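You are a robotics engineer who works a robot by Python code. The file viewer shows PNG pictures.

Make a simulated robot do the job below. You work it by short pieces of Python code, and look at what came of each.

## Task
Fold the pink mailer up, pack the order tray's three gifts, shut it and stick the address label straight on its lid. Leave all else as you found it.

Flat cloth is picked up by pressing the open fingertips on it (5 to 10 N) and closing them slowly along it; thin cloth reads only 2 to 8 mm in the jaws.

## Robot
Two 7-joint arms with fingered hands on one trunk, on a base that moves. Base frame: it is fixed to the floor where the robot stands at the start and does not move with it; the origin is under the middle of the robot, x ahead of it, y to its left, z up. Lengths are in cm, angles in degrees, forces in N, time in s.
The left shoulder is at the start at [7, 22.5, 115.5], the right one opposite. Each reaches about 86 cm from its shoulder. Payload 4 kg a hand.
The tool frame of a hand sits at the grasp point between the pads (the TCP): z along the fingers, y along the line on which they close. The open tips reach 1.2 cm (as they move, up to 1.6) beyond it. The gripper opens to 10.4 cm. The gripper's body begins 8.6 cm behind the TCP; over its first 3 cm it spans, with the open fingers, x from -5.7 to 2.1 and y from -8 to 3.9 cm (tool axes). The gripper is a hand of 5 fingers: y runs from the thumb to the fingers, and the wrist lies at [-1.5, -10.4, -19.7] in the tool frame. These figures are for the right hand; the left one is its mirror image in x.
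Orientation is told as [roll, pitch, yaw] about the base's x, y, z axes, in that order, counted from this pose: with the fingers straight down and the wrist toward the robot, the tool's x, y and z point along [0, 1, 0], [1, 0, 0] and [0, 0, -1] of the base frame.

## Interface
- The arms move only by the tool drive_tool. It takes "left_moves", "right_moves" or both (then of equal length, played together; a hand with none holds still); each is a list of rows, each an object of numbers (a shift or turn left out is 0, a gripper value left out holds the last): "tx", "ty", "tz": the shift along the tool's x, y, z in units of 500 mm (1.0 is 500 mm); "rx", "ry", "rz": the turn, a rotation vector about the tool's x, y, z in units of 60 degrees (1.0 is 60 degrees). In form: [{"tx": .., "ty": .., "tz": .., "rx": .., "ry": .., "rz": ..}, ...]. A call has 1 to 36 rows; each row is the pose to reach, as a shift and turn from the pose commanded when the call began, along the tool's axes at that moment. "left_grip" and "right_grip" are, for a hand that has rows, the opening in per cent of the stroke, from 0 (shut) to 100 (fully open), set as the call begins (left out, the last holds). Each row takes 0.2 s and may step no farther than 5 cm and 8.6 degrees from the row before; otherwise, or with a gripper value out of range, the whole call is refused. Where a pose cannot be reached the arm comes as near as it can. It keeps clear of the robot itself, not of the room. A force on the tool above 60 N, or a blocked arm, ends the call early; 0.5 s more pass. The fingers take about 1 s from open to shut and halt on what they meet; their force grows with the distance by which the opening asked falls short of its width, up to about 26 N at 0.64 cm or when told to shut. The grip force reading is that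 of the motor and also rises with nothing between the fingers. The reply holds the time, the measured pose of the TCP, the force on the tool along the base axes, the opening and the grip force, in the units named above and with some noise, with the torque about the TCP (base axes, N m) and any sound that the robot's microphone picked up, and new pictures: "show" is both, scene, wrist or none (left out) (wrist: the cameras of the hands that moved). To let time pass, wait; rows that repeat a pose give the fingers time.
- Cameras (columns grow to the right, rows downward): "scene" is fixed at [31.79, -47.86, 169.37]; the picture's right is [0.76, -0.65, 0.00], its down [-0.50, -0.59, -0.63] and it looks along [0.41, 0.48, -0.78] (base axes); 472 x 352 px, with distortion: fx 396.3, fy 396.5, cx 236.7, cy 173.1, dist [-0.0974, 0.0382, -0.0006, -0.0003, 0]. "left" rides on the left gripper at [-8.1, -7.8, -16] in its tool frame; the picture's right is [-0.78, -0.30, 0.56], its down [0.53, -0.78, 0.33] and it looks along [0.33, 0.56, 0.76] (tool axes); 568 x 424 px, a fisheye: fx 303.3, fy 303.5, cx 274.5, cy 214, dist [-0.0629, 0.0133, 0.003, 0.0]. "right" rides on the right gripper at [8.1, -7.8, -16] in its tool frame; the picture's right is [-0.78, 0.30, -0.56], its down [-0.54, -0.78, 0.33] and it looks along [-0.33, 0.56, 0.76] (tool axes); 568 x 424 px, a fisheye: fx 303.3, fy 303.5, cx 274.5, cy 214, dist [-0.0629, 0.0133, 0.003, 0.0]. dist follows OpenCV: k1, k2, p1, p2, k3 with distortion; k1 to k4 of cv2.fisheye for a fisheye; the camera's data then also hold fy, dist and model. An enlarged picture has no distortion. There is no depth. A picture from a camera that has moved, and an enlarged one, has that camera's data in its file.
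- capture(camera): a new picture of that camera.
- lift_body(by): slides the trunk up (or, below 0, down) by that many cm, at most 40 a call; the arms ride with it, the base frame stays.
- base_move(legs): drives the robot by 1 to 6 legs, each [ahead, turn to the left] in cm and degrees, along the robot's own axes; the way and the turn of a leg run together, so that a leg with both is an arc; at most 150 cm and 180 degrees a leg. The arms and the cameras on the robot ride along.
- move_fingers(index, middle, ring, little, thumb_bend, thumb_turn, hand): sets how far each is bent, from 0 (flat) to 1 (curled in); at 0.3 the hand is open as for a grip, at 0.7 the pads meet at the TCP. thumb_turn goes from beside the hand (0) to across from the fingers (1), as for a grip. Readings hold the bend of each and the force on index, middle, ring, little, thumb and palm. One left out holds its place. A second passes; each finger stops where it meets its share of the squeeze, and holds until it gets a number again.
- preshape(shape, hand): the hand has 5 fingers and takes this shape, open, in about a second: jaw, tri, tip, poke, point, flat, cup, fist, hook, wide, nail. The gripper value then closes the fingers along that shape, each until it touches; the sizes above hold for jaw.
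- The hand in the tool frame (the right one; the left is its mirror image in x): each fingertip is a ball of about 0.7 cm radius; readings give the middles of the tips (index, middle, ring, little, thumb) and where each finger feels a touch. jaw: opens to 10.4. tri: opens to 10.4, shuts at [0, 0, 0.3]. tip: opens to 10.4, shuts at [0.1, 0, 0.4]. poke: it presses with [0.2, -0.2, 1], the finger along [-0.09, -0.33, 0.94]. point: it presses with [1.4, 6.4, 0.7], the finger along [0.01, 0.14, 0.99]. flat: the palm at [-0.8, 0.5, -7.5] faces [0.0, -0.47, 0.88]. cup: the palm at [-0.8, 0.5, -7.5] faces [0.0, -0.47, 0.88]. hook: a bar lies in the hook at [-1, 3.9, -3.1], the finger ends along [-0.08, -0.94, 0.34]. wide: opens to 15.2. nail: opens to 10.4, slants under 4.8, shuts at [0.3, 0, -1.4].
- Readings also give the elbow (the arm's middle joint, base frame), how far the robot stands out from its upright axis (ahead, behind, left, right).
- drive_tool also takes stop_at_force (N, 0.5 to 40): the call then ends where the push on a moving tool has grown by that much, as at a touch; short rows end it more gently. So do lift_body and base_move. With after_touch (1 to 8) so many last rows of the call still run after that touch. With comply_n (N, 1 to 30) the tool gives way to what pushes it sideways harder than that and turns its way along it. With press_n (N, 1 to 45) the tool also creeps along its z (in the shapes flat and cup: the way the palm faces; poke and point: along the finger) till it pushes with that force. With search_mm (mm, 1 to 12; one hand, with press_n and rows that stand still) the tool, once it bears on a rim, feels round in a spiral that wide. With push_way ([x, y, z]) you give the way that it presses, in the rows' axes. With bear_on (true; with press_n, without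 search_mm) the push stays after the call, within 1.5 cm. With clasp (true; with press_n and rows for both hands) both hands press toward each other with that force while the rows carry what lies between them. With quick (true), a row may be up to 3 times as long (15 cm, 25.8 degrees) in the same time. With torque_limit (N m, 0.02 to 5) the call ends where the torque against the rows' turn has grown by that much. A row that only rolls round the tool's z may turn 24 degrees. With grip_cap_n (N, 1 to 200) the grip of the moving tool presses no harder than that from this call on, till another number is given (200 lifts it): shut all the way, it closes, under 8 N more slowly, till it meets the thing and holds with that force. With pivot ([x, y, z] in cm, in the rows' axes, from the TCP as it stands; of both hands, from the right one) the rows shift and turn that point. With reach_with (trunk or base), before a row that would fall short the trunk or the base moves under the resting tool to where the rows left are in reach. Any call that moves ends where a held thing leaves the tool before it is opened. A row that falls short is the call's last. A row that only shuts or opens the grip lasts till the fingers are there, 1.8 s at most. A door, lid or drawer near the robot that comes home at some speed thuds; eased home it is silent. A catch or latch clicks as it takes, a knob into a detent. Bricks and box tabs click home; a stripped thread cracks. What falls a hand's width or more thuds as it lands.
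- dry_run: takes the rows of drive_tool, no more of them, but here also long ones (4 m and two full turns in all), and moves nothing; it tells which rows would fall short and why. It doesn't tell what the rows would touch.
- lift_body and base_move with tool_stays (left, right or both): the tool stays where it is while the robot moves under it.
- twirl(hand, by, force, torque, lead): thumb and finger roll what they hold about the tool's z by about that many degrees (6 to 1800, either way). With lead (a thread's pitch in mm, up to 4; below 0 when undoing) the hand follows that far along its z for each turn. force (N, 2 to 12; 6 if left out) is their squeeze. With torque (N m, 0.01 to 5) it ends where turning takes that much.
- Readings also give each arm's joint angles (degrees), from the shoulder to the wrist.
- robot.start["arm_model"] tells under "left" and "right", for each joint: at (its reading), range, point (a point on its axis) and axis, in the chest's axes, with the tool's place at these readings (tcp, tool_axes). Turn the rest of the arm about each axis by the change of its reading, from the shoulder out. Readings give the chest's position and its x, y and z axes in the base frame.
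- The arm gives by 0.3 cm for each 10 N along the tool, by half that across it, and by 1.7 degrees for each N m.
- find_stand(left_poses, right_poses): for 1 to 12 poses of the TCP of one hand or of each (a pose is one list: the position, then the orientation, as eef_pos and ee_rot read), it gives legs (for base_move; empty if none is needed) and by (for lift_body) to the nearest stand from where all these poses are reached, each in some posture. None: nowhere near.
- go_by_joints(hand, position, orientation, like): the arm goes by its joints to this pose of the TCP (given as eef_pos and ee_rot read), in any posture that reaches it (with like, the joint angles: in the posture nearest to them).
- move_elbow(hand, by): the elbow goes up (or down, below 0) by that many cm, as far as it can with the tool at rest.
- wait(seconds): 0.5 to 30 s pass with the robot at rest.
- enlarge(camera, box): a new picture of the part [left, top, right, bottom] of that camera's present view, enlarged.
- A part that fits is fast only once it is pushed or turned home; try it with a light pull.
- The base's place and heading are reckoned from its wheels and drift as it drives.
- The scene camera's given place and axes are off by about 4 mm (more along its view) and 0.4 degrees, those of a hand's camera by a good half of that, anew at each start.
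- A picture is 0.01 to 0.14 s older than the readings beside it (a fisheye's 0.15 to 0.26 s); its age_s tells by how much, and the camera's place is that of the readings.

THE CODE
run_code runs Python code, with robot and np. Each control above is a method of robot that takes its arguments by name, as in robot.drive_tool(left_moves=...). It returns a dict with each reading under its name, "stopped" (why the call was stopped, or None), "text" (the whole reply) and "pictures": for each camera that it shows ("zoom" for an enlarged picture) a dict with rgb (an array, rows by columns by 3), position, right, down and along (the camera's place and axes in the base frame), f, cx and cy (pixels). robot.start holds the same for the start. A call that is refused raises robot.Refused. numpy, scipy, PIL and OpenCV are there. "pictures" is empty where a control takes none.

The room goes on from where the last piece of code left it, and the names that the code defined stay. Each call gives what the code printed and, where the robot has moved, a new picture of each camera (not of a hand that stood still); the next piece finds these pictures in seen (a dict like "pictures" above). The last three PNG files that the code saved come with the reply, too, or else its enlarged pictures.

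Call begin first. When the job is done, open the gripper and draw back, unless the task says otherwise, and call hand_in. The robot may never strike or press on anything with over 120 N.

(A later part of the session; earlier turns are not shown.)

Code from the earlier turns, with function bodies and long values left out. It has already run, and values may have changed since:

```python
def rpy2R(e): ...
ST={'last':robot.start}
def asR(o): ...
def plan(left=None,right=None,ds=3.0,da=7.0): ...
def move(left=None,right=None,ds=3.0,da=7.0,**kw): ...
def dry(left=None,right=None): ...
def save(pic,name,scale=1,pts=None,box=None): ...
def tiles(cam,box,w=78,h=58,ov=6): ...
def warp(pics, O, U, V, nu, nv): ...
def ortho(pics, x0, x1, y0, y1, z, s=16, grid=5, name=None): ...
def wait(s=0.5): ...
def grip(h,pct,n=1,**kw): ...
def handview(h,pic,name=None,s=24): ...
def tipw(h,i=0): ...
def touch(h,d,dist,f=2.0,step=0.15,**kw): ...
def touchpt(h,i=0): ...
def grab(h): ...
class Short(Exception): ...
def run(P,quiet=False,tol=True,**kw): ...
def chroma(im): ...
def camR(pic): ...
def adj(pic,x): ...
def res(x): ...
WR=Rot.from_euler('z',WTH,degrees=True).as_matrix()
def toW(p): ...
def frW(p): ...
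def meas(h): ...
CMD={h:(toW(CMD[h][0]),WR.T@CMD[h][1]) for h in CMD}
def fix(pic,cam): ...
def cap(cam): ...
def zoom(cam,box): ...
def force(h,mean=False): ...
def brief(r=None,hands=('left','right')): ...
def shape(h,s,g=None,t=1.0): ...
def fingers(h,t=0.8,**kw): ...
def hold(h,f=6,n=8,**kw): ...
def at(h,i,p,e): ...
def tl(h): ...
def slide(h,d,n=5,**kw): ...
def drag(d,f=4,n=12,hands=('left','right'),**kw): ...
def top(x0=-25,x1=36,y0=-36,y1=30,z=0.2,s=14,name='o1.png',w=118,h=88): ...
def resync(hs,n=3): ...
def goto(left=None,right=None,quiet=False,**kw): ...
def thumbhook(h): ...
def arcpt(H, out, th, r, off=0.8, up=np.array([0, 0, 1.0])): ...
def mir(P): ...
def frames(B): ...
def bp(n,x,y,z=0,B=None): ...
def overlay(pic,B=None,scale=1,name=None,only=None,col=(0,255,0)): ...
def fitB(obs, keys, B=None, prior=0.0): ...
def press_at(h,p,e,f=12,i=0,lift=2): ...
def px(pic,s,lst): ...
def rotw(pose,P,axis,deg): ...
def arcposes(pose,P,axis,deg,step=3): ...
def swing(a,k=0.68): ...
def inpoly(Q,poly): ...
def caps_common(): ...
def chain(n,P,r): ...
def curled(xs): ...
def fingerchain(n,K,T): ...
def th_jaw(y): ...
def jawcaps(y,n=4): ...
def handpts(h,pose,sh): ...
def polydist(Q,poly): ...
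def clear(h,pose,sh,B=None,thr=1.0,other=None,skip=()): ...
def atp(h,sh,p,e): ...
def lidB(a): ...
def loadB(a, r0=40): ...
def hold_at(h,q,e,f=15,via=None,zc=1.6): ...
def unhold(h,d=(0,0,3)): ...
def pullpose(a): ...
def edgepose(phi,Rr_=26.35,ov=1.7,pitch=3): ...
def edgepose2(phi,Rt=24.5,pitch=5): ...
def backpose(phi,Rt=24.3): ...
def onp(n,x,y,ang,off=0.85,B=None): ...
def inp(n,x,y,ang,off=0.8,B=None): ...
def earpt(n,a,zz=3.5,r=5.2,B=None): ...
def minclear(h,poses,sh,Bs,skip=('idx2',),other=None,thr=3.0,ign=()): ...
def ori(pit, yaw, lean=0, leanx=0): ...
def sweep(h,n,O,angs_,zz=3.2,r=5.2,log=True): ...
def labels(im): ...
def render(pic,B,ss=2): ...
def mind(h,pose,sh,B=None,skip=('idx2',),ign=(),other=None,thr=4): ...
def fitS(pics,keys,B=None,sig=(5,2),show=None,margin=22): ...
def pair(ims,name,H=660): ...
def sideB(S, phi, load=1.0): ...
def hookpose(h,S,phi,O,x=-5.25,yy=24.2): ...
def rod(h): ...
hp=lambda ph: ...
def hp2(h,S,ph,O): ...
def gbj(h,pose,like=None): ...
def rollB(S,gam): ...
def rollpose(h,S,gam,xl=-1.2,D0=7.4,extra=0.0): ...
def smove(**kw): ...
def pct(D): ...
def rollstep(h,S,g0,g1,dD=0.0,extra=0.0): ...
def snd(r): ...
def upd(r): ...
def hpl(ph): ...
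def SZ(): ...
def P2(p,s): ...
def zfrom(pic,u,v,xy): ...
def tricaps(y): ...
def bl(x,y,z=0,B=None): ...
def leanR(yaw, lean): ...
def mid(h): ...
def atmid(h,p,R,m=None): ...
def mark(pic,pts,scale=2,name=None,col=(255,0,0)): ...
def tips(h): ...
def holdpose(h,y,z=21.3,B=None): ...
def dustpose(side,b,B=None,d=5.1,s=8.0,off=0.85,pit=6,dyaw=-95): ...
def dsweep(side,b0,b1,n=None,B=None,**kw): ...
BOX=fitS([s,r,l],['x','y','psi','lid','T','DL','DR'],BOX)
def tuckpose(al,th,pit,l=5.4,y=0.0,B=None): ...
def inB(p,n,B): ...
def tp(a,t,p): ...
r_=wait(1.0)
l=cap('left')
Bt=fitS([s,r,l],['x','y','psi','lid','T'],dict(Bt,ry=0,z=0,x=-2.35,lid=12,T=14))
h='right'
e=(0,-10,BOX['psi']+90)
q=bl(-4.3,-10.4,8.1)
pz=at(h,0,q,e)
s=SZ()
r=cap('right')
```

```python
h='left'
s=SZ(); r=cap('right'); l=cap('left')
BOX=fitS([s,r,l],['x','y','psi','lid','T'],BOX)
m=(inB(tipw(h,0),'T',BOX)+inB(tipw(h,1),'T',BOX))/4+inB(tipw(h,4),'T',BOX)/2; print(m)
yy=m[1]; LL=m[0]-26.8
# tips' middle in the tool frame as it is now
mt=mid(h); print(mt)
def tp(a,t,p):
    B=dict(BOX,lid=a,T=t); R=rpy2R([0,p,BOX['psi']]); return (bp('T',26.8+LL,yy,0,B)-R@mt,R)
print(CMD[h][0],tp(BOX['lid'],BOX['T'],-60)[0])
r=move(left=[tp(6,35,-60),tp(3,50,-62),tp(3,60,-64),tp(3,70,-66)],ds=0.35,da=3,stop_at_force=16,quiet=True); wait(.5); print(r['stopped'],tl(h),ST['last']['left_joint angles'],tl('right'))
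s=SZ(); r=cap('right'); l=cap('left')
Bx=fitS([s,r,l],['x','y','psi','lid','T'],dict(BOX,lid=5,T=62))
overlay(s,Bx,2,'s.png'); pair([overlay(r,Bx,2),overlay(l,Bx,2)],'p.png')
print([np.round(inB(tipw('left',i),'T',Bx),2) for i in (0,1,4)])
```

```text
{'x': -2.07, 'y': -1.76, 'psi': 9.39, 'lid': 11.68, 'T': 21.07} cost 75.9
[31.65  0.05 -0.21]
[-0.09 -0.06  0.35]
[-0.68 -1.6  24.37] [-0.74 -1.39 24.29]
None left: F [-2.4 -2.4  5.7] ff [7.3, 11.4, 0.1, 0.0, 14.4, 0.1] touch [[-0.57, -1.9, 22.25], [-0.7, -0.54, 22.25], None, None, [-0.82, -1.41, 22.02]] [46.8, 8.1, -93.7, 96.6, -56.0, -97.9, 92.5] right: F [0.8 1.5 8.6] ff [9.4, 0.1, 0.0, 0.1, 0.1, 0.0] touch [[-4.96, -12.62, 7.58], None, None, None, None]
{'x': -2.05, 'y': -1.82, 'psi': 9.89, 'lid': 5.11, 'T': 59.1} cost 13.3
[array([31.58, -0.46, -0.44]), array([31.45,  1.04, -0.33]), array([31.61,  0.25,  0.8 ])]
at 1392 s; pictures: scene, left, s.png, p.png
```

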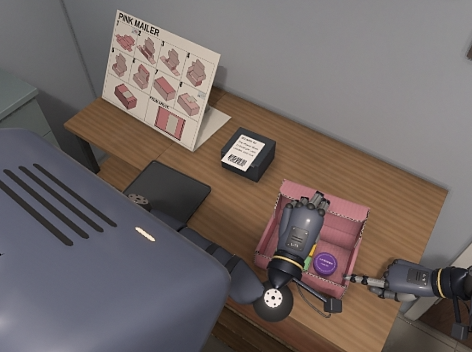

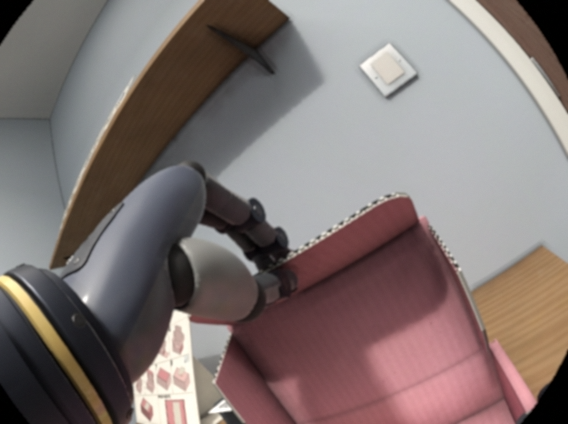

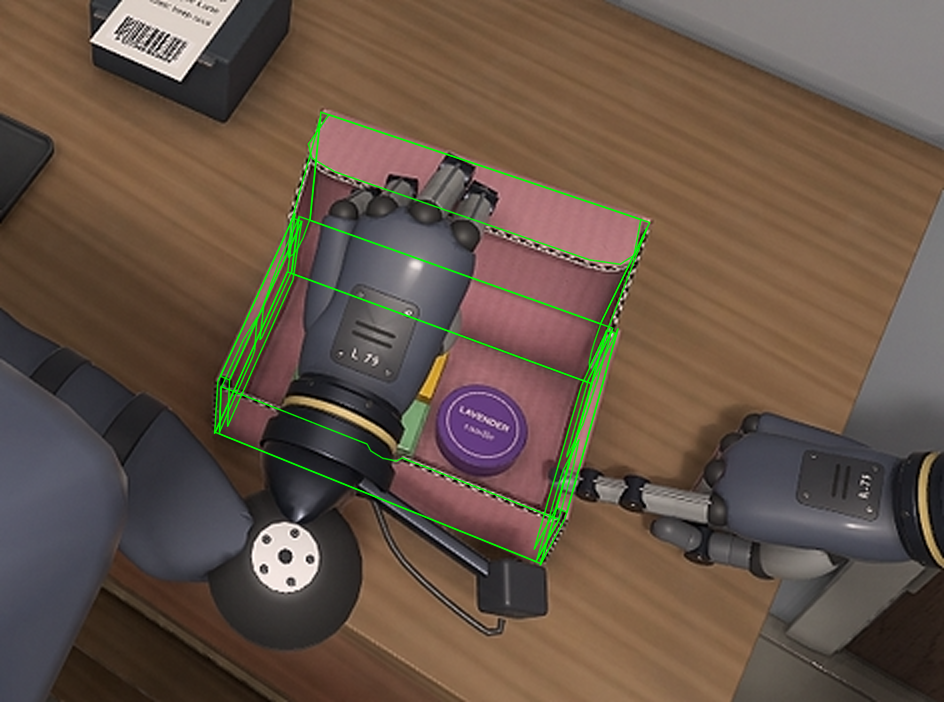

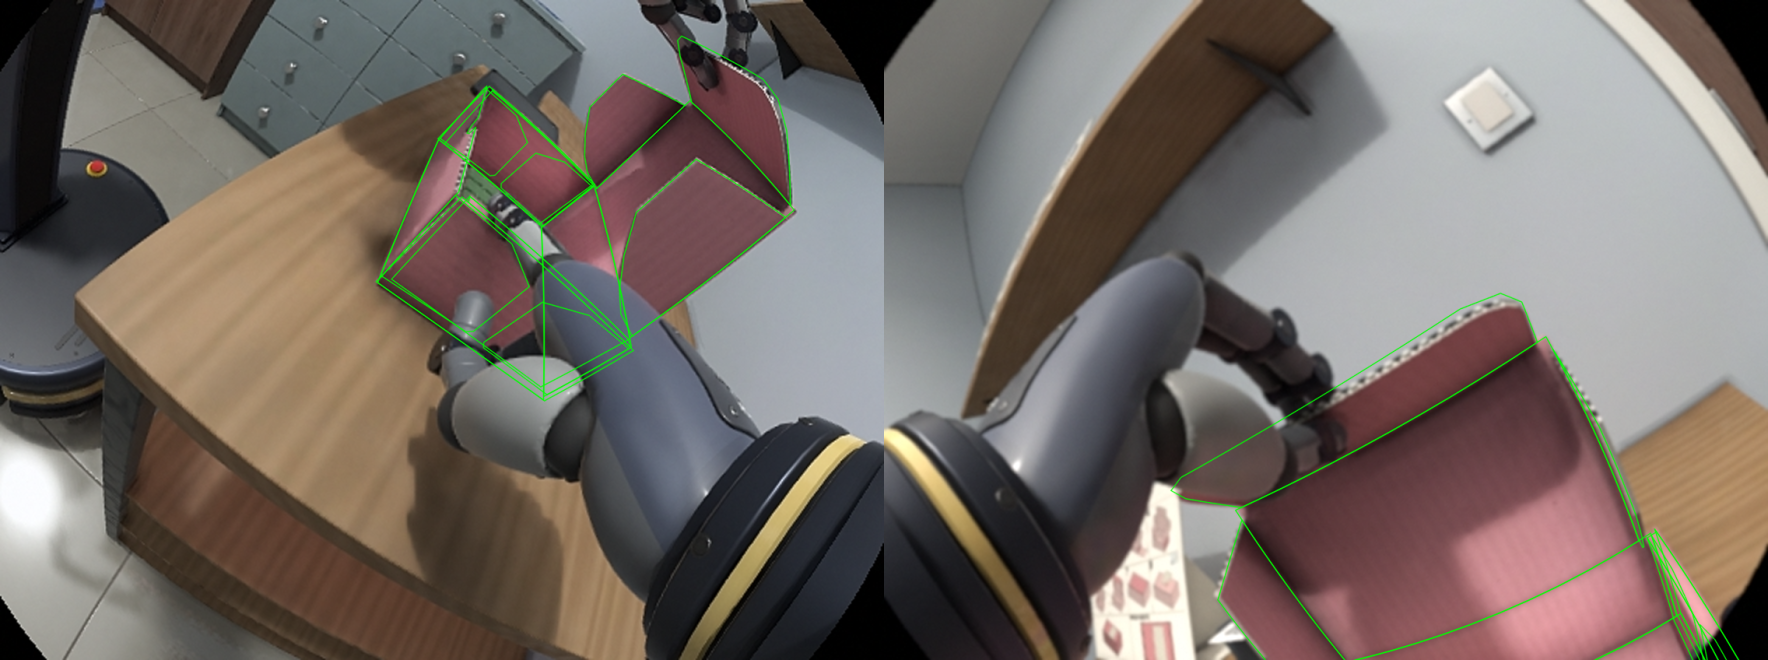

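```python
h='left'
BOX.update(x=Bx['x'],y=Bx['y'],psi=Bx['psi']); yy=0.2; LL=4.8
print(toW(np.array(ST['last']['left_elbow'])))
grip(h,0,n=2,grip_cap_n=10)
W_=[tp(3,78,-71),tp(3,88,-77),tp(3,98,-81)]
dry(left=W_)
r=move(left=W_,ds=0.35,da=2.5,stop_at_force=12,quiet=True); wait(.5); print(r['stopped'],tl(h),ST['last']['left_joint angles'],tl('right'),toW(np.array(ST['last']['left_elbow'])))
s=SZ(); r=cap('right'); l=cap('left')
Bx=fitS([s,r,l],['x','y','psi','lid','T'],dict(BOX,lid=3,T=90))
overlay(s,Bx,2,'s.png'); pair([overlay(r,Bx,2),overlay(l,Bx,2)],'p.png')
print([np.round(inB(tipw('left',i),'T',Bx),2) for i in (0,1,4)])
```

```text
[-25.78  27.61  24.29]
every row is in reach
left fingertips at the last pose, as now bent (base frame): [[74.4, -23.9, 100.0], [73.8, -22.4, 99.9], [66.7, -23.9, 100.2], [65.7, -23.1, 100.0], [73.9, -23.3, 98.7]]
None left: F [-0.8 -7.1  4.6] ff [4.2, 10.0, 0.0, 0.1, 9.3, 0.0] touch [[-0.67, -2.07, 19.7], [-0.88, -0.34, 19.71], None, None, [-1.06, -1.42, 19.37]] [42.2, 5.4, -97.2, 81.1, -73.7, -98.8, 103.3] right: F [0.3 2.5 9.2] ff [9.9, 0.0, 0.1, 0.1, 0.1, 0.0] touch [[-4.99, -12.61, 7.56], None, None, None, None] [-27.51  25.33  22.22]
{'x': -1.9, 'y': -1.77, 'psi': 9.75, 'lid': 4.47, 'T': 70.68} cost 34.4
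[array([31.36, -0.49,  1.23]), array([31.27,  1.19,  1.18]), array([31.22,  0.27,  2.62])]
at 1395 s; pictures: scene, left, s.png, p.png
```

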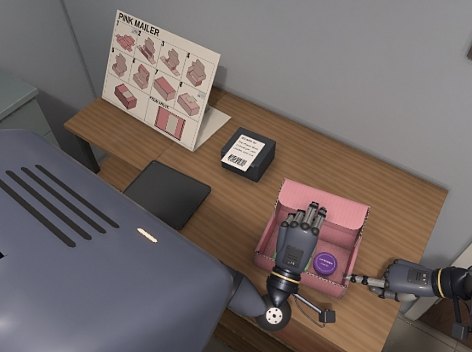

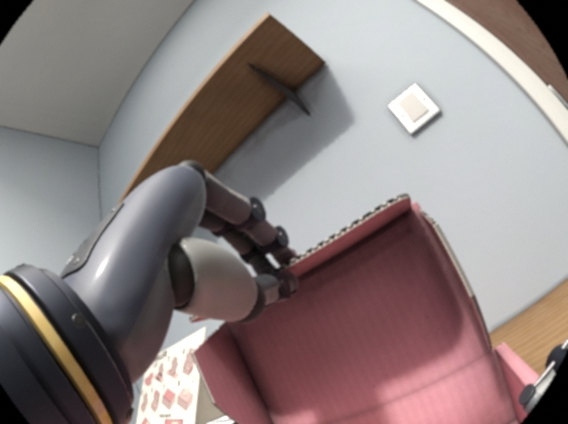

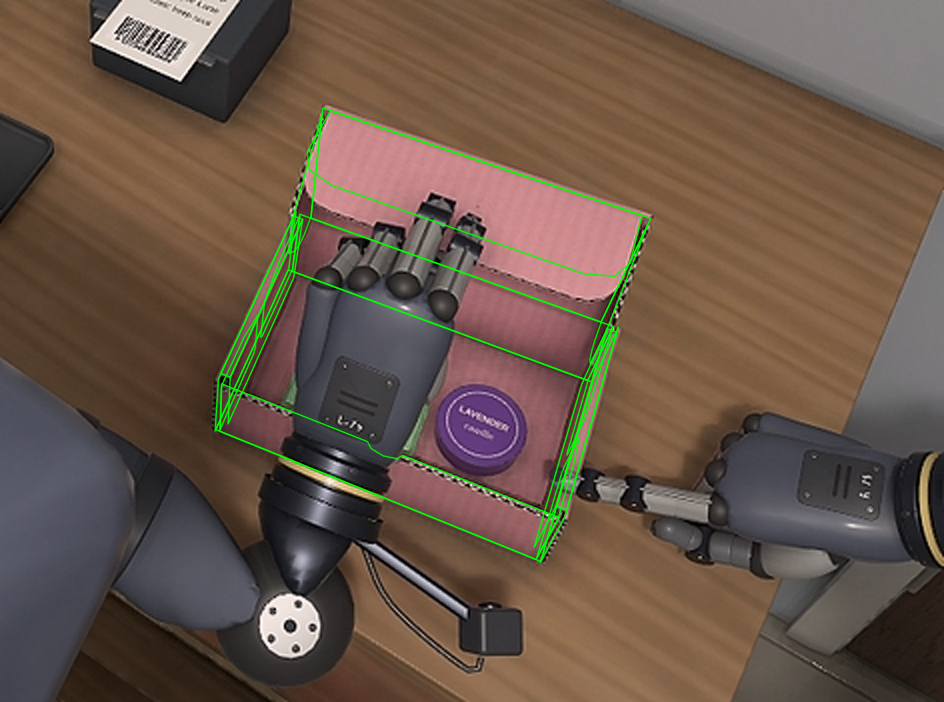

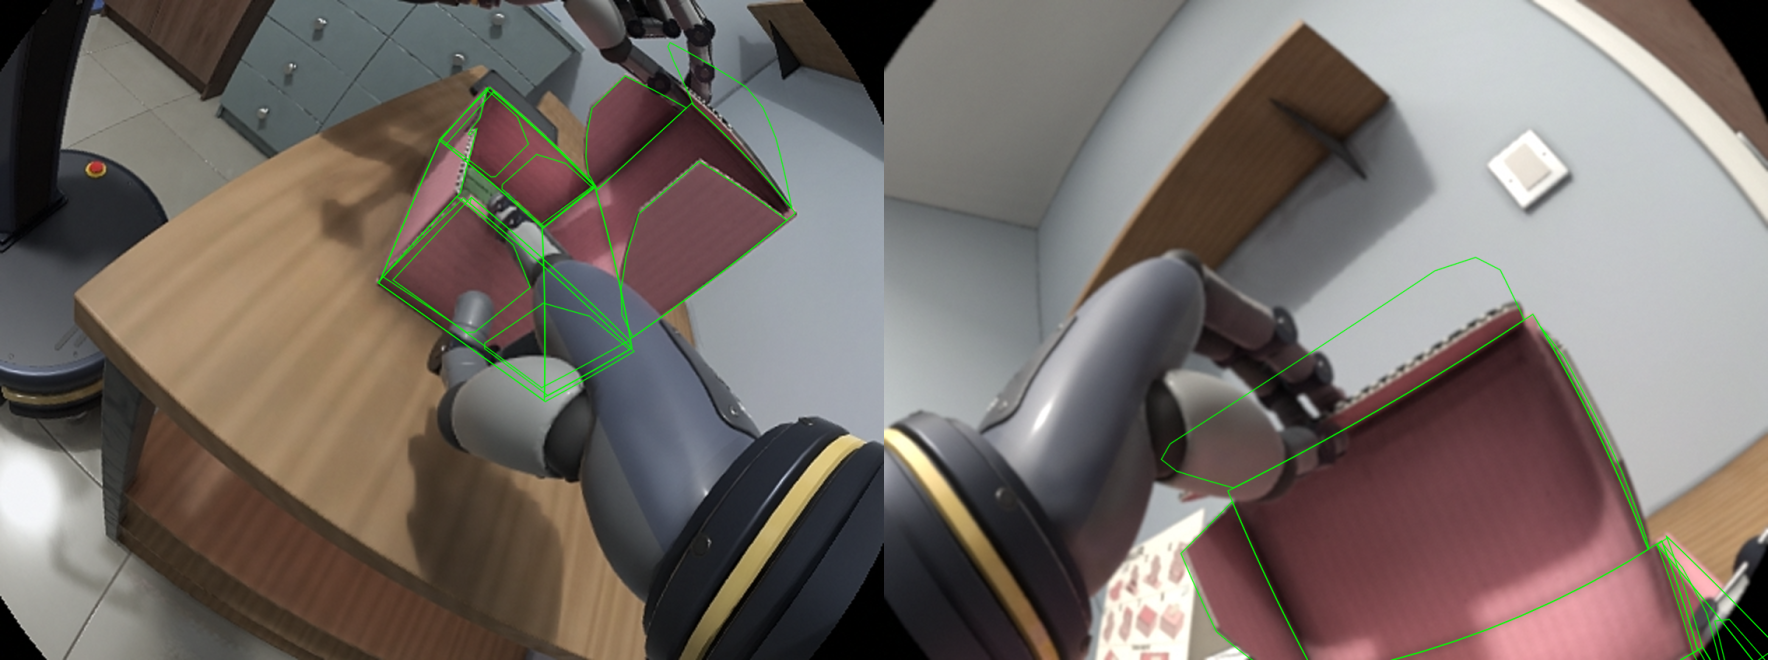

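```python
h='left'
BOX.update(x=Bx['x'],y=Bx['y'],psi=Bx['psi'])
def thfrom(h,B):
    m=(inB(tipw(h,0),'lid',B)+inB(tipw(h,1),'lid',B))/4+inB(tipw(h,4),'lid',B)/2
    return round(np.degrees(np.arctan2(m[2],m[0]-26.8)),1),round(np.hypot(m[2],m[0]-26.8),2),round(m[1],2)
slide(h,[0,-0.3,0],2); wait(.5); print(tl(h),thfrom(h,dict(BOX,lid=4.4)))
slide(h,[0.05,0,-0.65],4); wait(.5); print(tl(h),thfrom(h,dict(BOX,lid=4.4)))
s=SZ(); r=cap('right'); l=cap('left')
Bx=dict(BOX,lid=4.4,T=thfrom(h,dict(BOX,lid=4.4))[0])
overlay(s,Bx,2,'s.png'); pair([overlay(r,Bx,2),overlay(l,Bx,2)],'p.png')
```

```text
left: F [-1.  -2.5  4.6] ff [4.9, 9.1, 0.0, 0.0, 9.6, 0.1] touch [[-0.47, -2.25, 19.65], [-0.7, -0.5, 19.72], None, None, [-1.13, -1.39, 19.31]] (np.float64(94.3), np.float64(4.74), np.float64(0.18))
left: F [-1.1 -2.5  5.8] ff [4.7, 11.6, 0.0, 0.0, 10.3, 0.1] touch [[-0.5, -2.18, 19.32], [-0.46, -0.57, 19.47], None, None, [-1.33, -1.41, 18.81]] (np.float64(98.8), np.float64(4.87), np.float64(0.28))
at 1398 s; pictures: scene, left, s.png, p.png
```

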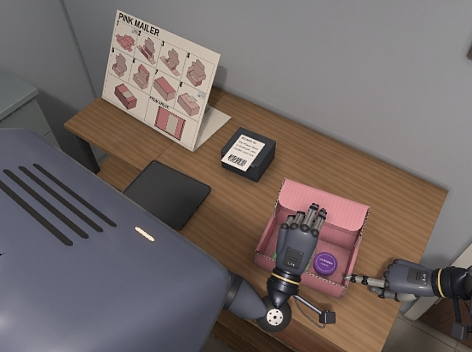

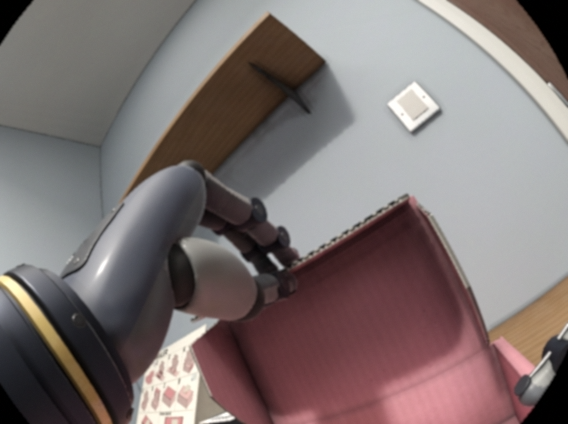

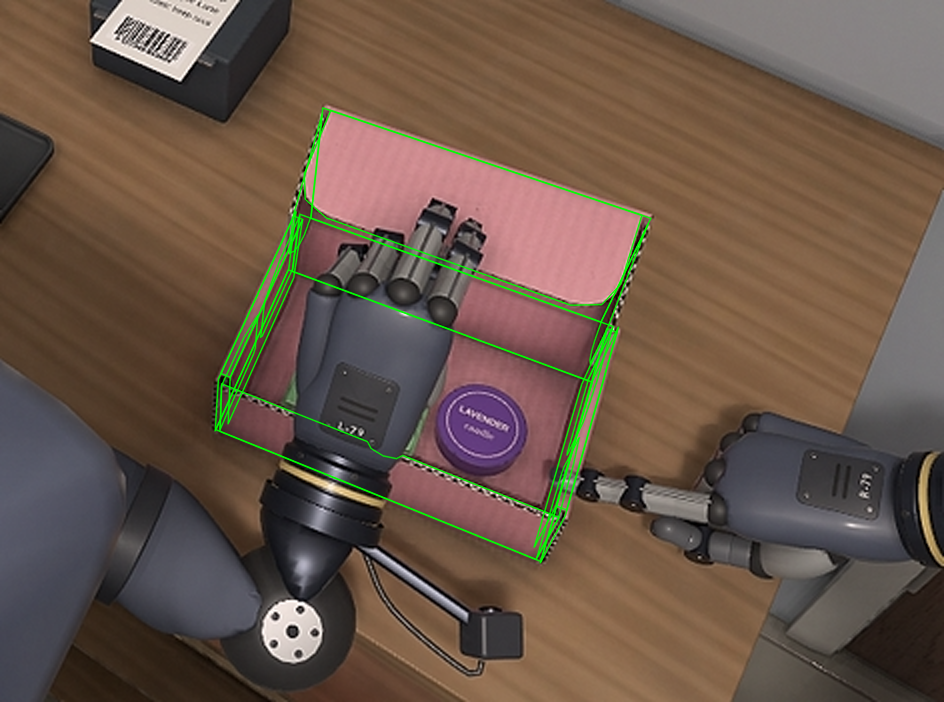

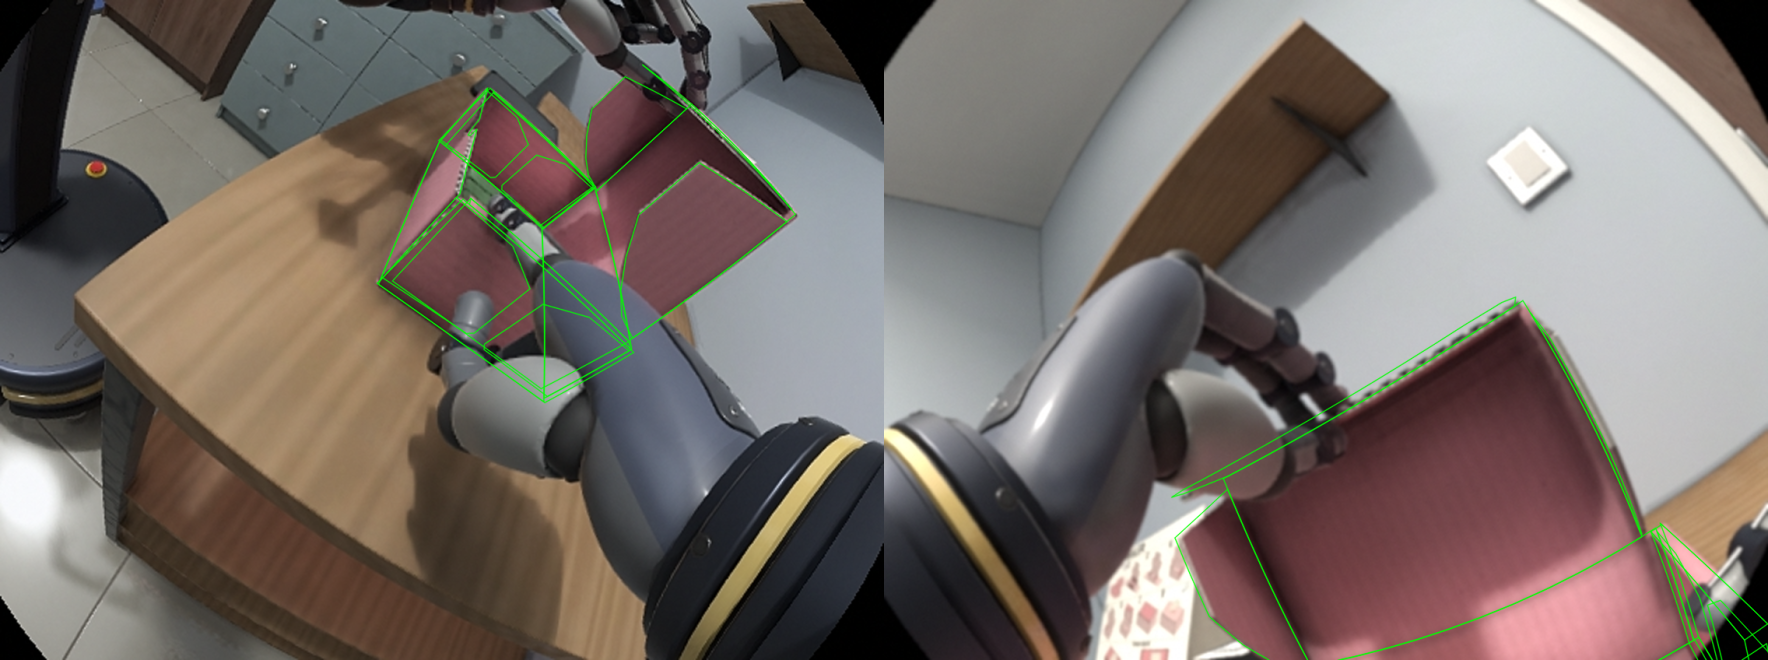

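```python
h='left'
yy=-0.15
for t,p in ((92,-80),(83,-77),(74,-72),(66,-67)):
    move(left=[tp(4,t,p)],ds=0.5,da=3,quiet=True); wait(.6); print(t,np.round(force(h,True),1),thfrom(h,dict(BOX,lid=4)))
grip(h,28,n=4); wait(.5); print(tl(h))
p,R=CMD[h]
move(left=[(p-R[:,2]*4.5,R)],ds=1,quiet=True)
move(left=[((-10,8,29),(0,-35,-5)),((-8,20,24),(0,0,-50))])
s=SZ(); r=cap('right'); l=cap('left')
Bx=fitS([s,r,l],['x','y','psi','lid','T'],dict(BOX,lid=3,T=65))
overlay(s,Bx,2,'s.png'); pair([overlay(r,Bx,2),overlay(l,Bx,2)],'p.png')
```

```text
92 [-0.9 -2.5  1.6] (np.float64(91.1), np.float64(4.82), np.float64(0.24))
83 [-0.1 -2.6  1.4] (np.float64(81.8), np.float64(4.91), np.float64(0.21))
74 [ 0.4 -2.8  0.9] (np.float64(72.9), np.float64(5.02), np.float64(0.22))
66 [-0.5 -0.8  0.2] (np.float64(64.7), np.float64(4.92), np.float64(0.21))
left: F [-0.2 -0.3 -0.2] ff [0.0, 0.0, 0.0, 0.0, 0.1, 0.0] touch [None, None, None, None, None]
t=1412.1
 left: pos [-7.56 20.29 24.09] rpy [ -0.4  -0.3 -50.2] F [0.6 0.6 0.2] w 2.95 ff [0.1, 0.0, 0.0, 0.0, 0.0, 0.0] idx [-6.9  18.09 23.67] thumb [-8.96 21.92 23.75] q [60.6, 58.8, -59.8, 117.1, 79.3, -63.3, -0.2]
{'x': -1.92, 'y': -1.85, 'psi': 10.16, 'lid': 5.07, 'T': 65.72} cost 6.9
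at 1412 s; pictures: scene, left, s.png, p.png
```

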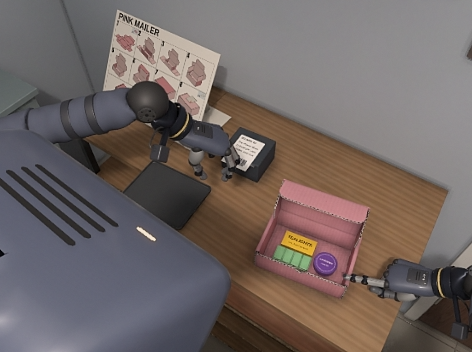

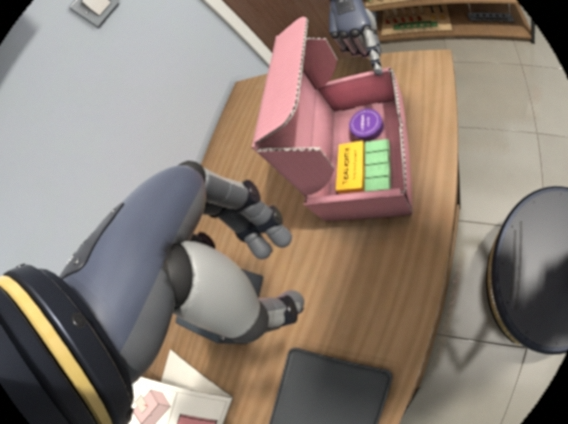

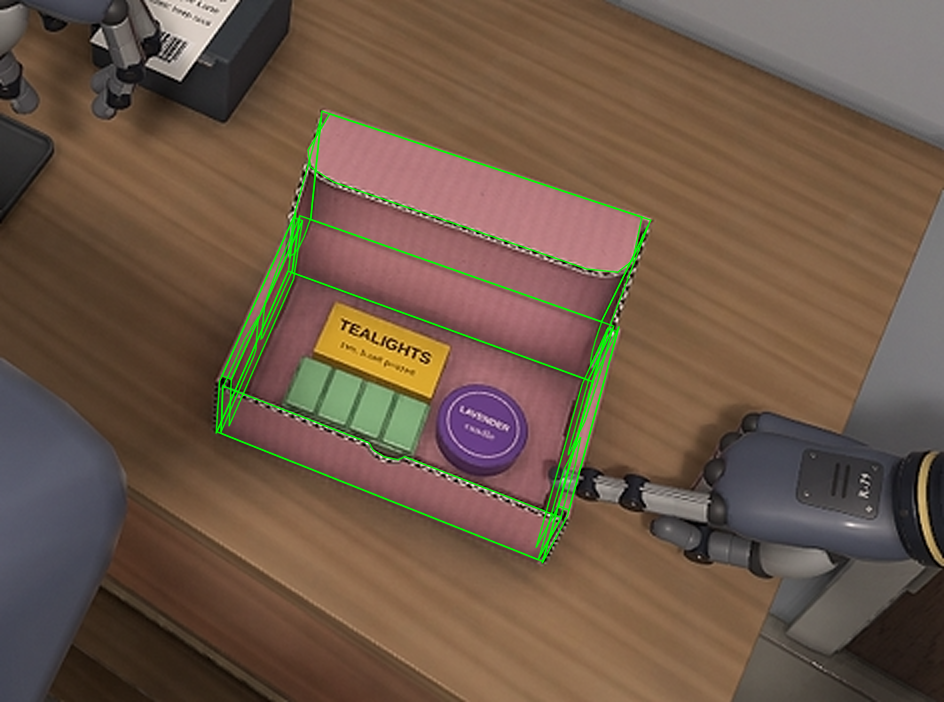

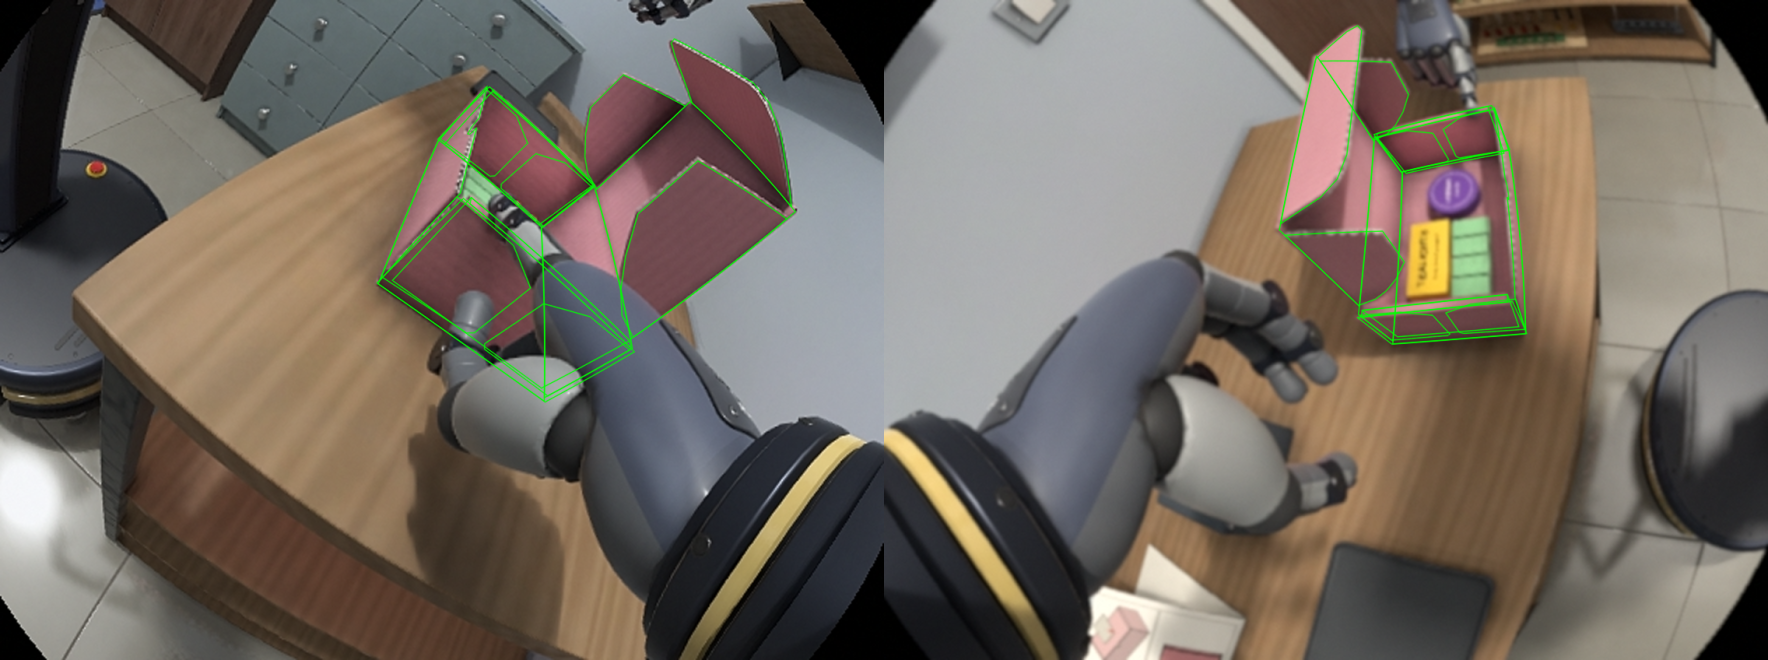

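```python
BOX.update(Bx)
h='right'; unhold(h,(0,0,2.6)); print(tl(h))
s=SZ(); r=cap('right'); l=cap('left')
BOX=fitS([s,r,l],['x','y','psi','lid','T'],BOX)
e=(0,-4,BOX['psi']+90); q=bl(-5.3,-10.85,8.1)
goto(right=[at(h,0,q+[0,0,0.7],e)],quiet=True)
r=touch(h,[0,0,-1],1.4,f=1.5,step=0.1,quiet=True); print(r['stopped'],np.round(inB(tipw(h,0),'base',BOX),2))
hold(h,12,n=16,quiet=True,push_way=list(map(float,CMD[h][1].T@np.array([0,0,-1.])))); wait(1.5); print(tl(h),np.round(inB(tipw(h,0),'base',BOX),2))
grip('left',40,n=4); print(ST['last']['left_fingertips'])
s=SZ(); r=cap('right'); l=cap('left')
BOX=fitS([s,r,l],['x','y','psi','lid','T'],BOX); overlay(s,BOX,2,'s.png'); overlay(r,BOX,2,'r.png')
```

```text
right: F [0.2 0.1 0. ] ff [0.0, 0.0, 0.0, 0.0, 0.0, 0.1] touch [None, None, None, None, None]
{'x': -2.1, 'y': -2.06, 'psi': 11.76, 'lid': 6.0, 'T': 64.94} cost 14.1
  >> stopped in row 14 (right hand): the force on the tool changed by as much as was asked; the commanded pose now lies on the row's line, as far along as the tool got
stopped in row 14 (right hand): the force on the tool changed by as much as was asked; the commanded pose now lies on the row's line, as far along as the tool got [ -5.   -11.24   7.77]
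right: F [ 0.9 -3.1 10.7] ff [12.1, 0.1, 0.0, 0.1, 0.0, 0.0] touch [[-5.75, -13.15, 7.58], None, None, None, None] [ -5.45 -10.88   7.32]
[[-0.86, 2.8, 0.41], [0.83, 2.81, 0.47], [2.49, -0.69, -5.43], [3.73, -0.89, -6.21], [0.02, -2.73, 0.25]]
{'x': -2.18, 'y': -1.66, 'psi': 11.31, 'lid': 6.19, 'T': 66.55} cost 9.0
at 1428 s; pictures: scene, right, left, s.png, r.png
```

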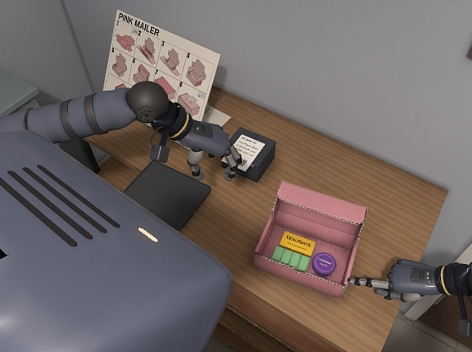

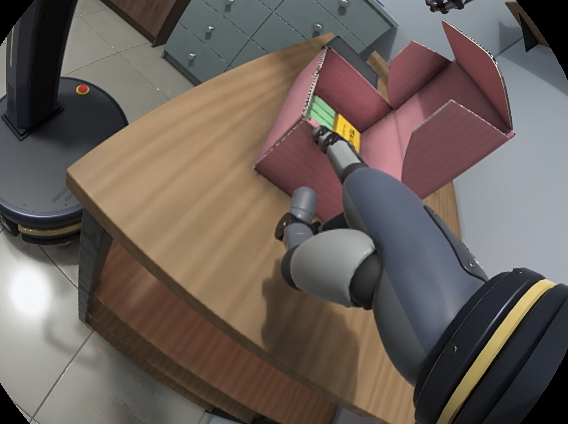

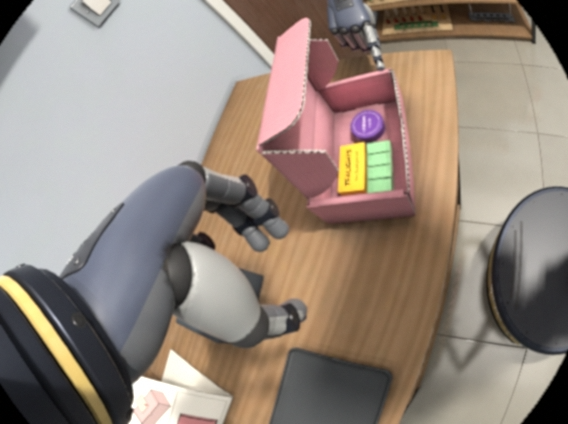

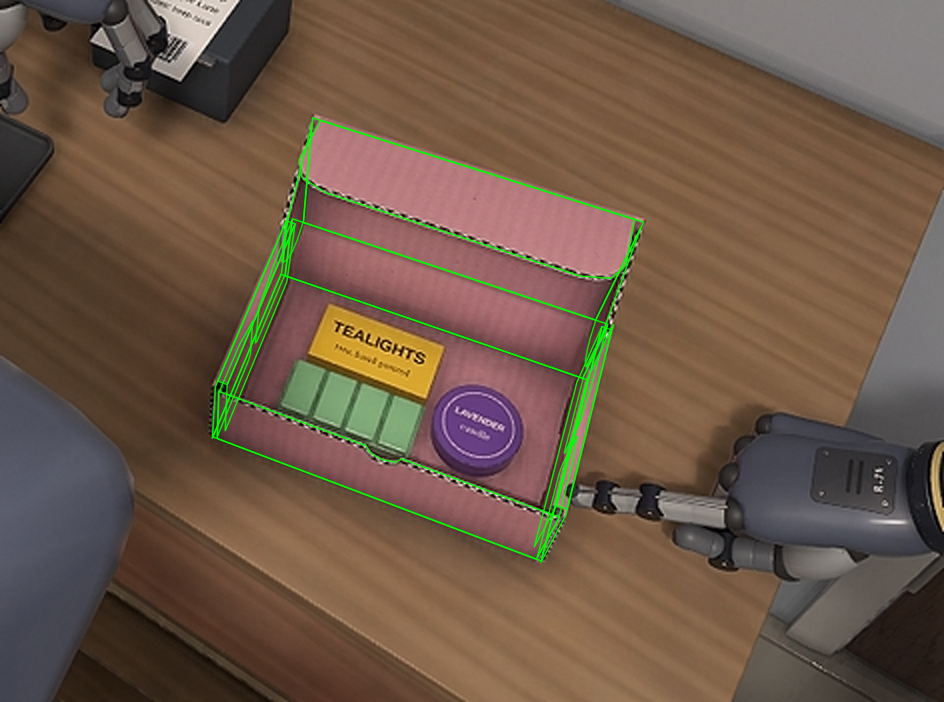

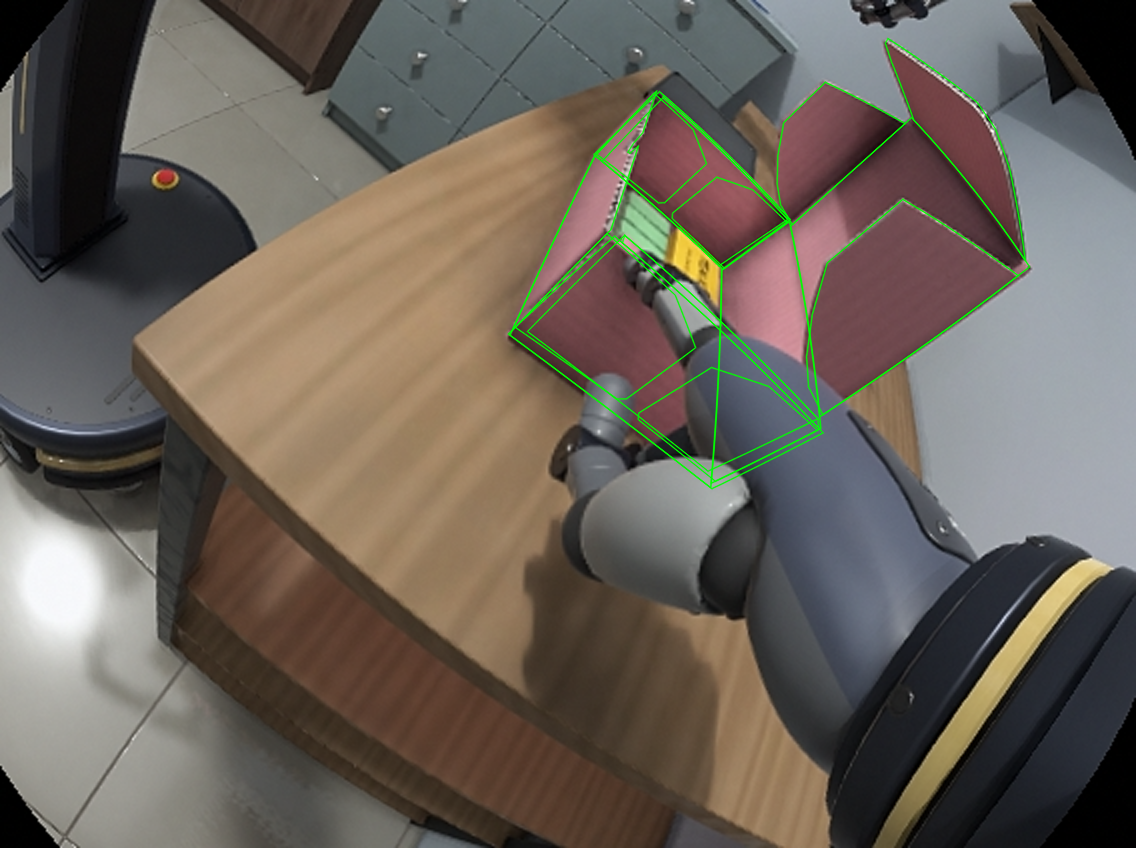

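```python
h='right'; print(np.round(inB(tipw(h,0),'base',BOX),2)); unhold(h,(0,0,3.2)); print(tl(h))
s=SZ(); r=cap('right'); l=cap('left')
BOX=fitS([s,r,l],['x','y','psi','lid','T'],BOX)
e=(0,0,BOX['psi']+90); q=bl(-5.3,-10.5,8.1)
goto(right=[at(h,0,q+[0,0,0.6],e)],quiet=True); wait(.5)
d=q-tipw(h,0); print(np.round(d,2)); slide(h,[d[0],d[1],0],2); wait(.5); print(np.round(inB(tipw(h,0),'base',BOX),2))
r=touch(h,[0,0,-1],1.4,f=1.5,step=0.1,quiet=True); print(r['stopped'],np.round(inB(tipw(h,0),'base',BOX),2))
hold(h,12,n=16,quiet=True,push_way=list(map(float,CMD[h][1].T@np.array([0,0,-1.])))); wait(1.5); print(tl(h))
s=SZ(); r=cap('right'); l=cap('left')
BOX=fitS([s,r,l],['x','y','psi','lid','T'],BOX); print(np.round(inB(tipw(h,0),'base',BOX),2),np.round(inB(touchpt(h,0),'base',BOX),2))
z=zoom('scene',[320,255,380,305]); z2=zoom('left',[330,30,430,120]); pair([overlay(z,BOX,2),overlay(z2,BOX,2)],'p.png')
```

```text
[ -5.09 -11.23   7.29]
right: F [-0.4 -0.1  0. ] ff [0.1, 0.1, 0.0, 0.0, 0.0, 0.0] touch [None, None, None, None, None]
{'x': -2.11, 'y': -1.59, 'psi': 11.14, 'lid': 6.17, 'T': 65.37} cost 9.9
[-0.05  0.02 -0.61]
[ -5.32 -10.51   8.62]
  >> stopped in row 13 (right hand): the force on the tool changed by as much as was asked; the commanded pose now lies on the row's line, as far along as the tool got
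stopped in row 13 (right hand): the force on the tool changed by as much as was asked; the commanded pose now lies on the row's line, as far along as the tool got [ -5.24 -10.64   7.97]
right: F [ 0.5 -2.3 11.7] ff [11.2, 0.0, 0.0, 0.1, 0.0, 0.0] touch [[-5.26, -12.78, 7.41], None, None, None, None]
{'x': -2.07, 'y': -1.53, 'psi': 11.18, 'lid': 6.26, 'T': 65.41} cost 10.1
[ -5.21 -10.42   7.64] [ -5.31 -10.42   7.31]
at 1442 s; pictures: scene, right, p.png
```

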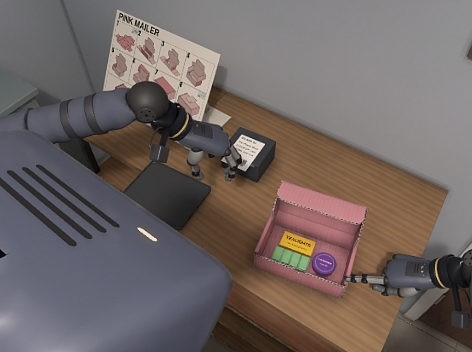

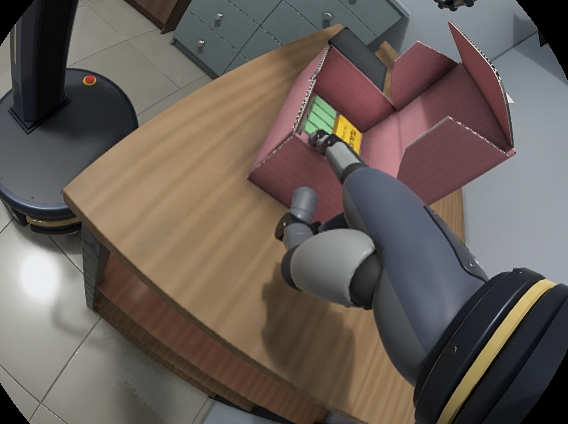

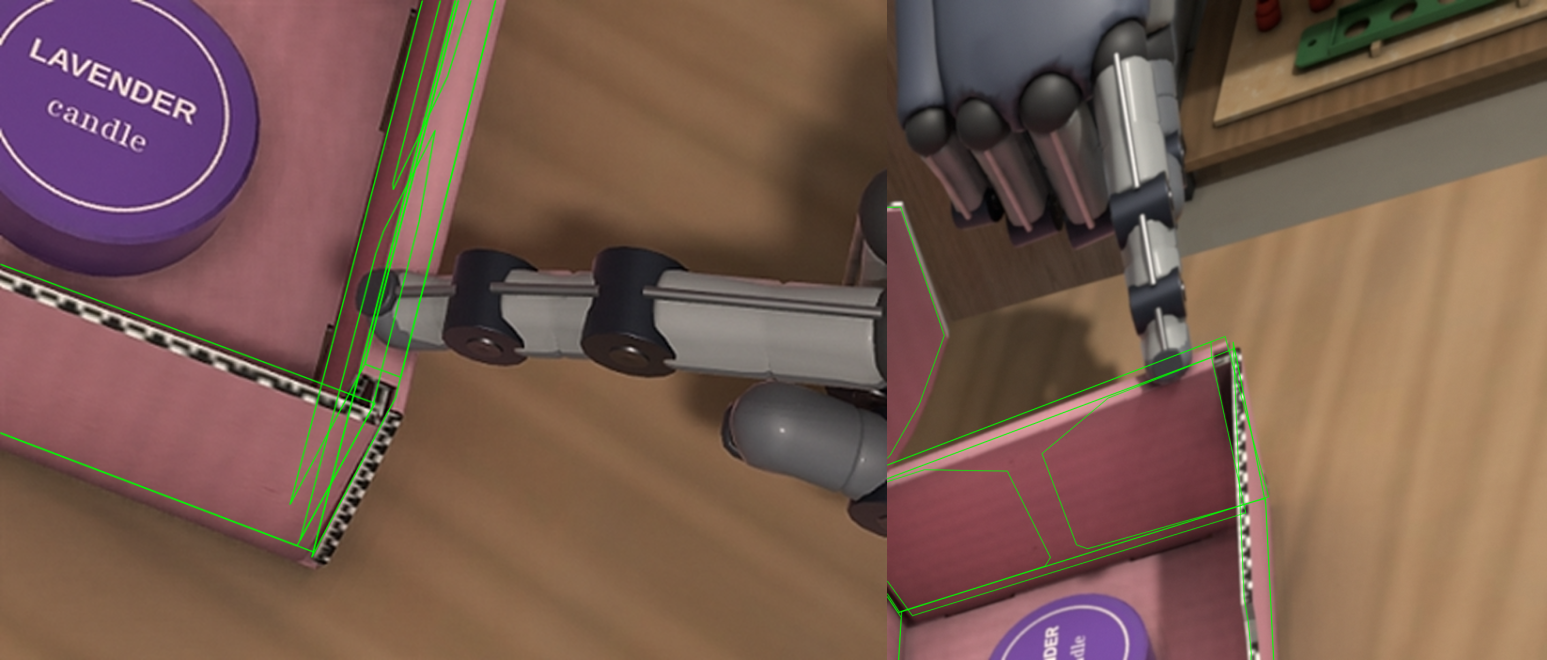

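```python
h='left'
ft=np.array(ST['last']['left_fingertips']); FM=(ft[0]+ft[1])/2; THB=ft[4].copy(); FM[0]=THB[0]=0; print(FM,THB)
def corner(al,th,l=3.7,y=-5.0,B=None,offT=0.78,offF=0.8):
    B=dict(B or BOX,lid=al,T=th); t=bp('T',26.8+l,y,-offT,B); D=np.linalg.norm(FM-THB)
    us=np.arange(0.3,7,0.01); Fs=np.array([bp('lid',26.8-u,y,-offF,B) for u in (0.3,7)]); F=Fs[0]+(Fs[1]-Fs[0])*((us-0.3)/6.7)[:,None]
    i=np.argmin(np.abs(np.linalg.norm(F-t,axis=1)-D)); v=F[i]-t
    ex_=bl(1,0,0,B)-bl(0,0,0,B); el=np.degrees(np.arctan2(v[2],v@ex_))
    d=FM-THB; el0=np.degrees(np.arctan2(-d[2],d[1]))
    R=rpy2R([0,-(el-el0),B['psi']]); return (t-R@THB,R),B,round(us[i],2),round(-(el-el0),1)
seq=[(6,66),(10,74),(15,82),(20,88),(30,90),(40,92),(48,96),(55,104),(58,105),(62,105),(66,104),(68,102)]
C=[corner(*a) for a in seq]
for a,c in zip(seq,C):
    tip=inB(bp('T',33.35,0,-0.15,c[1]),'base',BOX); th_=inB(c[0][0]+c[0][1]@THB,'base',BOX)
    print(a,c[2],c[3],'tuck tip',np.round(tip[[0,2]],2),'thumb',np.round(th_[[0,2]],2),minclear(h,[c[0]],tricaps(2.77),[c[1]],skip=('thumb2','f0_2','f1_2'),other=('right',CMD['right'],'rod')))
p0,R0_=C[0][0]
dry(left=[((-6,8,30),(0,15,-15)),(p0-R0_[:,2]*4,R0_)]+[c[0] for c in C])
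```

```text
[0.   2.8  0.44] [ 0.   -2.73  0.25]
(6, 66) 1.75 38.3 tuck tip [-0.65 22.26] thumb [ 2.25 21.95] {'f0_1-lid': 1.6, 'f1_1-lid': 1.6, 'f0_1-T': 1.9, 'f1_1-T': 1.9}
(10, 74) 1.91 30.2 tuck tip [-1.87 20.81] thumb [ 1.03 21.12] {'f0_1-lid': 1.6, 'f1_1-lid': 1.6, 'f0_1-T': 1.9, 'f1_1-T': 1.9}
(15, 82) 2.13 21.7 tuck tip [-3.02 19.09] thumb [-0.26 20.04] {'f0_1-lid': 1.5, 'f1_1-lid': 1.5, 'f0_1-T': 1.9, 'f1_1-T': 1.9}
(20, 88) 2.36 14.7 tuck tip [-3.87 17.53] thumb [-1.34 18.99] {'f0_1-lid': 1.5, 'f1_1-lid': 1.5, 'curl1-lid': 1.8, 'curl1-T': 1.8}
(30, 90) 2.45 4.2 tuck tip [-5.41 15.32] thumb [-3.24 17.27] {'f0_1-lid': 1.5, 'f1_1-lid': 1.5, 'curl1-lid': 1.7, 'curl1-T': 1.7}
(40, 92) 2.54 -6.3 tuck tip [-6.51 12.9 ] thumb [-4.8  15.26] {'f0_1-lid': 1.5, 'f1_1-lid': 1.5, 'curl1-lid': 1.6, 'curl1-T': 1.6}
(48, 96) 2.75 -14.9 tuck tip [-6.84 10.71] thumb [-5.65 13.37] {'curl1-lid': 1.4, 'curl1-T': 1.4, 'curl2-lid': 1.5, 'f0_1-lid': 1.5}
(55, 104) 3.25 -22.3 tuck tip [-6.36  8.61] thumb [-5.9  11.49] {'curl1-lid': 1.0, 'curl2-lid': 1.0, 'curl1-T': 1.0, 'curl2-T': 1.0}
(58, 105) 3.32 -25.2 tuck tip [-6.31  7.88] thumb [-6.06 10.79] {'curl1-lid': 1.0, 'curl2-lid': 1.0, 'curl1-T': 1.0, 'curl2-T': 1.0}
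(62, 105) 3.32 -29.2 tuck tip [-6.34  6.97] thumb [-6.28  9.89] {'curl1-lid': 1.0, 'curl2-lid': 1.0, 'curl1-T': 1.0, 'curl2-T': 1.0}
(66, 104) 3.25 -33.3 tuck tip [-6.41  6.08] thumb [-6.51  8.99] {'curl1-lid': 1.0, 'curl2-lid': 1.0, 'curl1-T': 1.0, 'curl2-T': 1.0}
(68, 102) 3.12 -35.3 tuck tip [-6.59  5.66] thumb [-6.69  8.58] {'curl1-lid': 1.1, 'curl1-T': 1.1, 'curl2-lid': 1.2, 'curl2-T': 1.2}
left hand would fall short: row 2 (row 2: the arm would meet the robot's body; short by 0.5 cm and 1.0 degrees; another posture of the arm reaches the last pose; with reach_with the robot looks for a place from which the rows are in reach)
left fingertips at the last pose, as now bent (base frame): [[73.7, -30.0, 92.0], [72.9, -28.5, 92.0], [66.6, -29.8, 94.8], [65.5, -29.0, 95.3], [69.2, -31.3, 88.9]]
at 1442 s; pictures: scene
```

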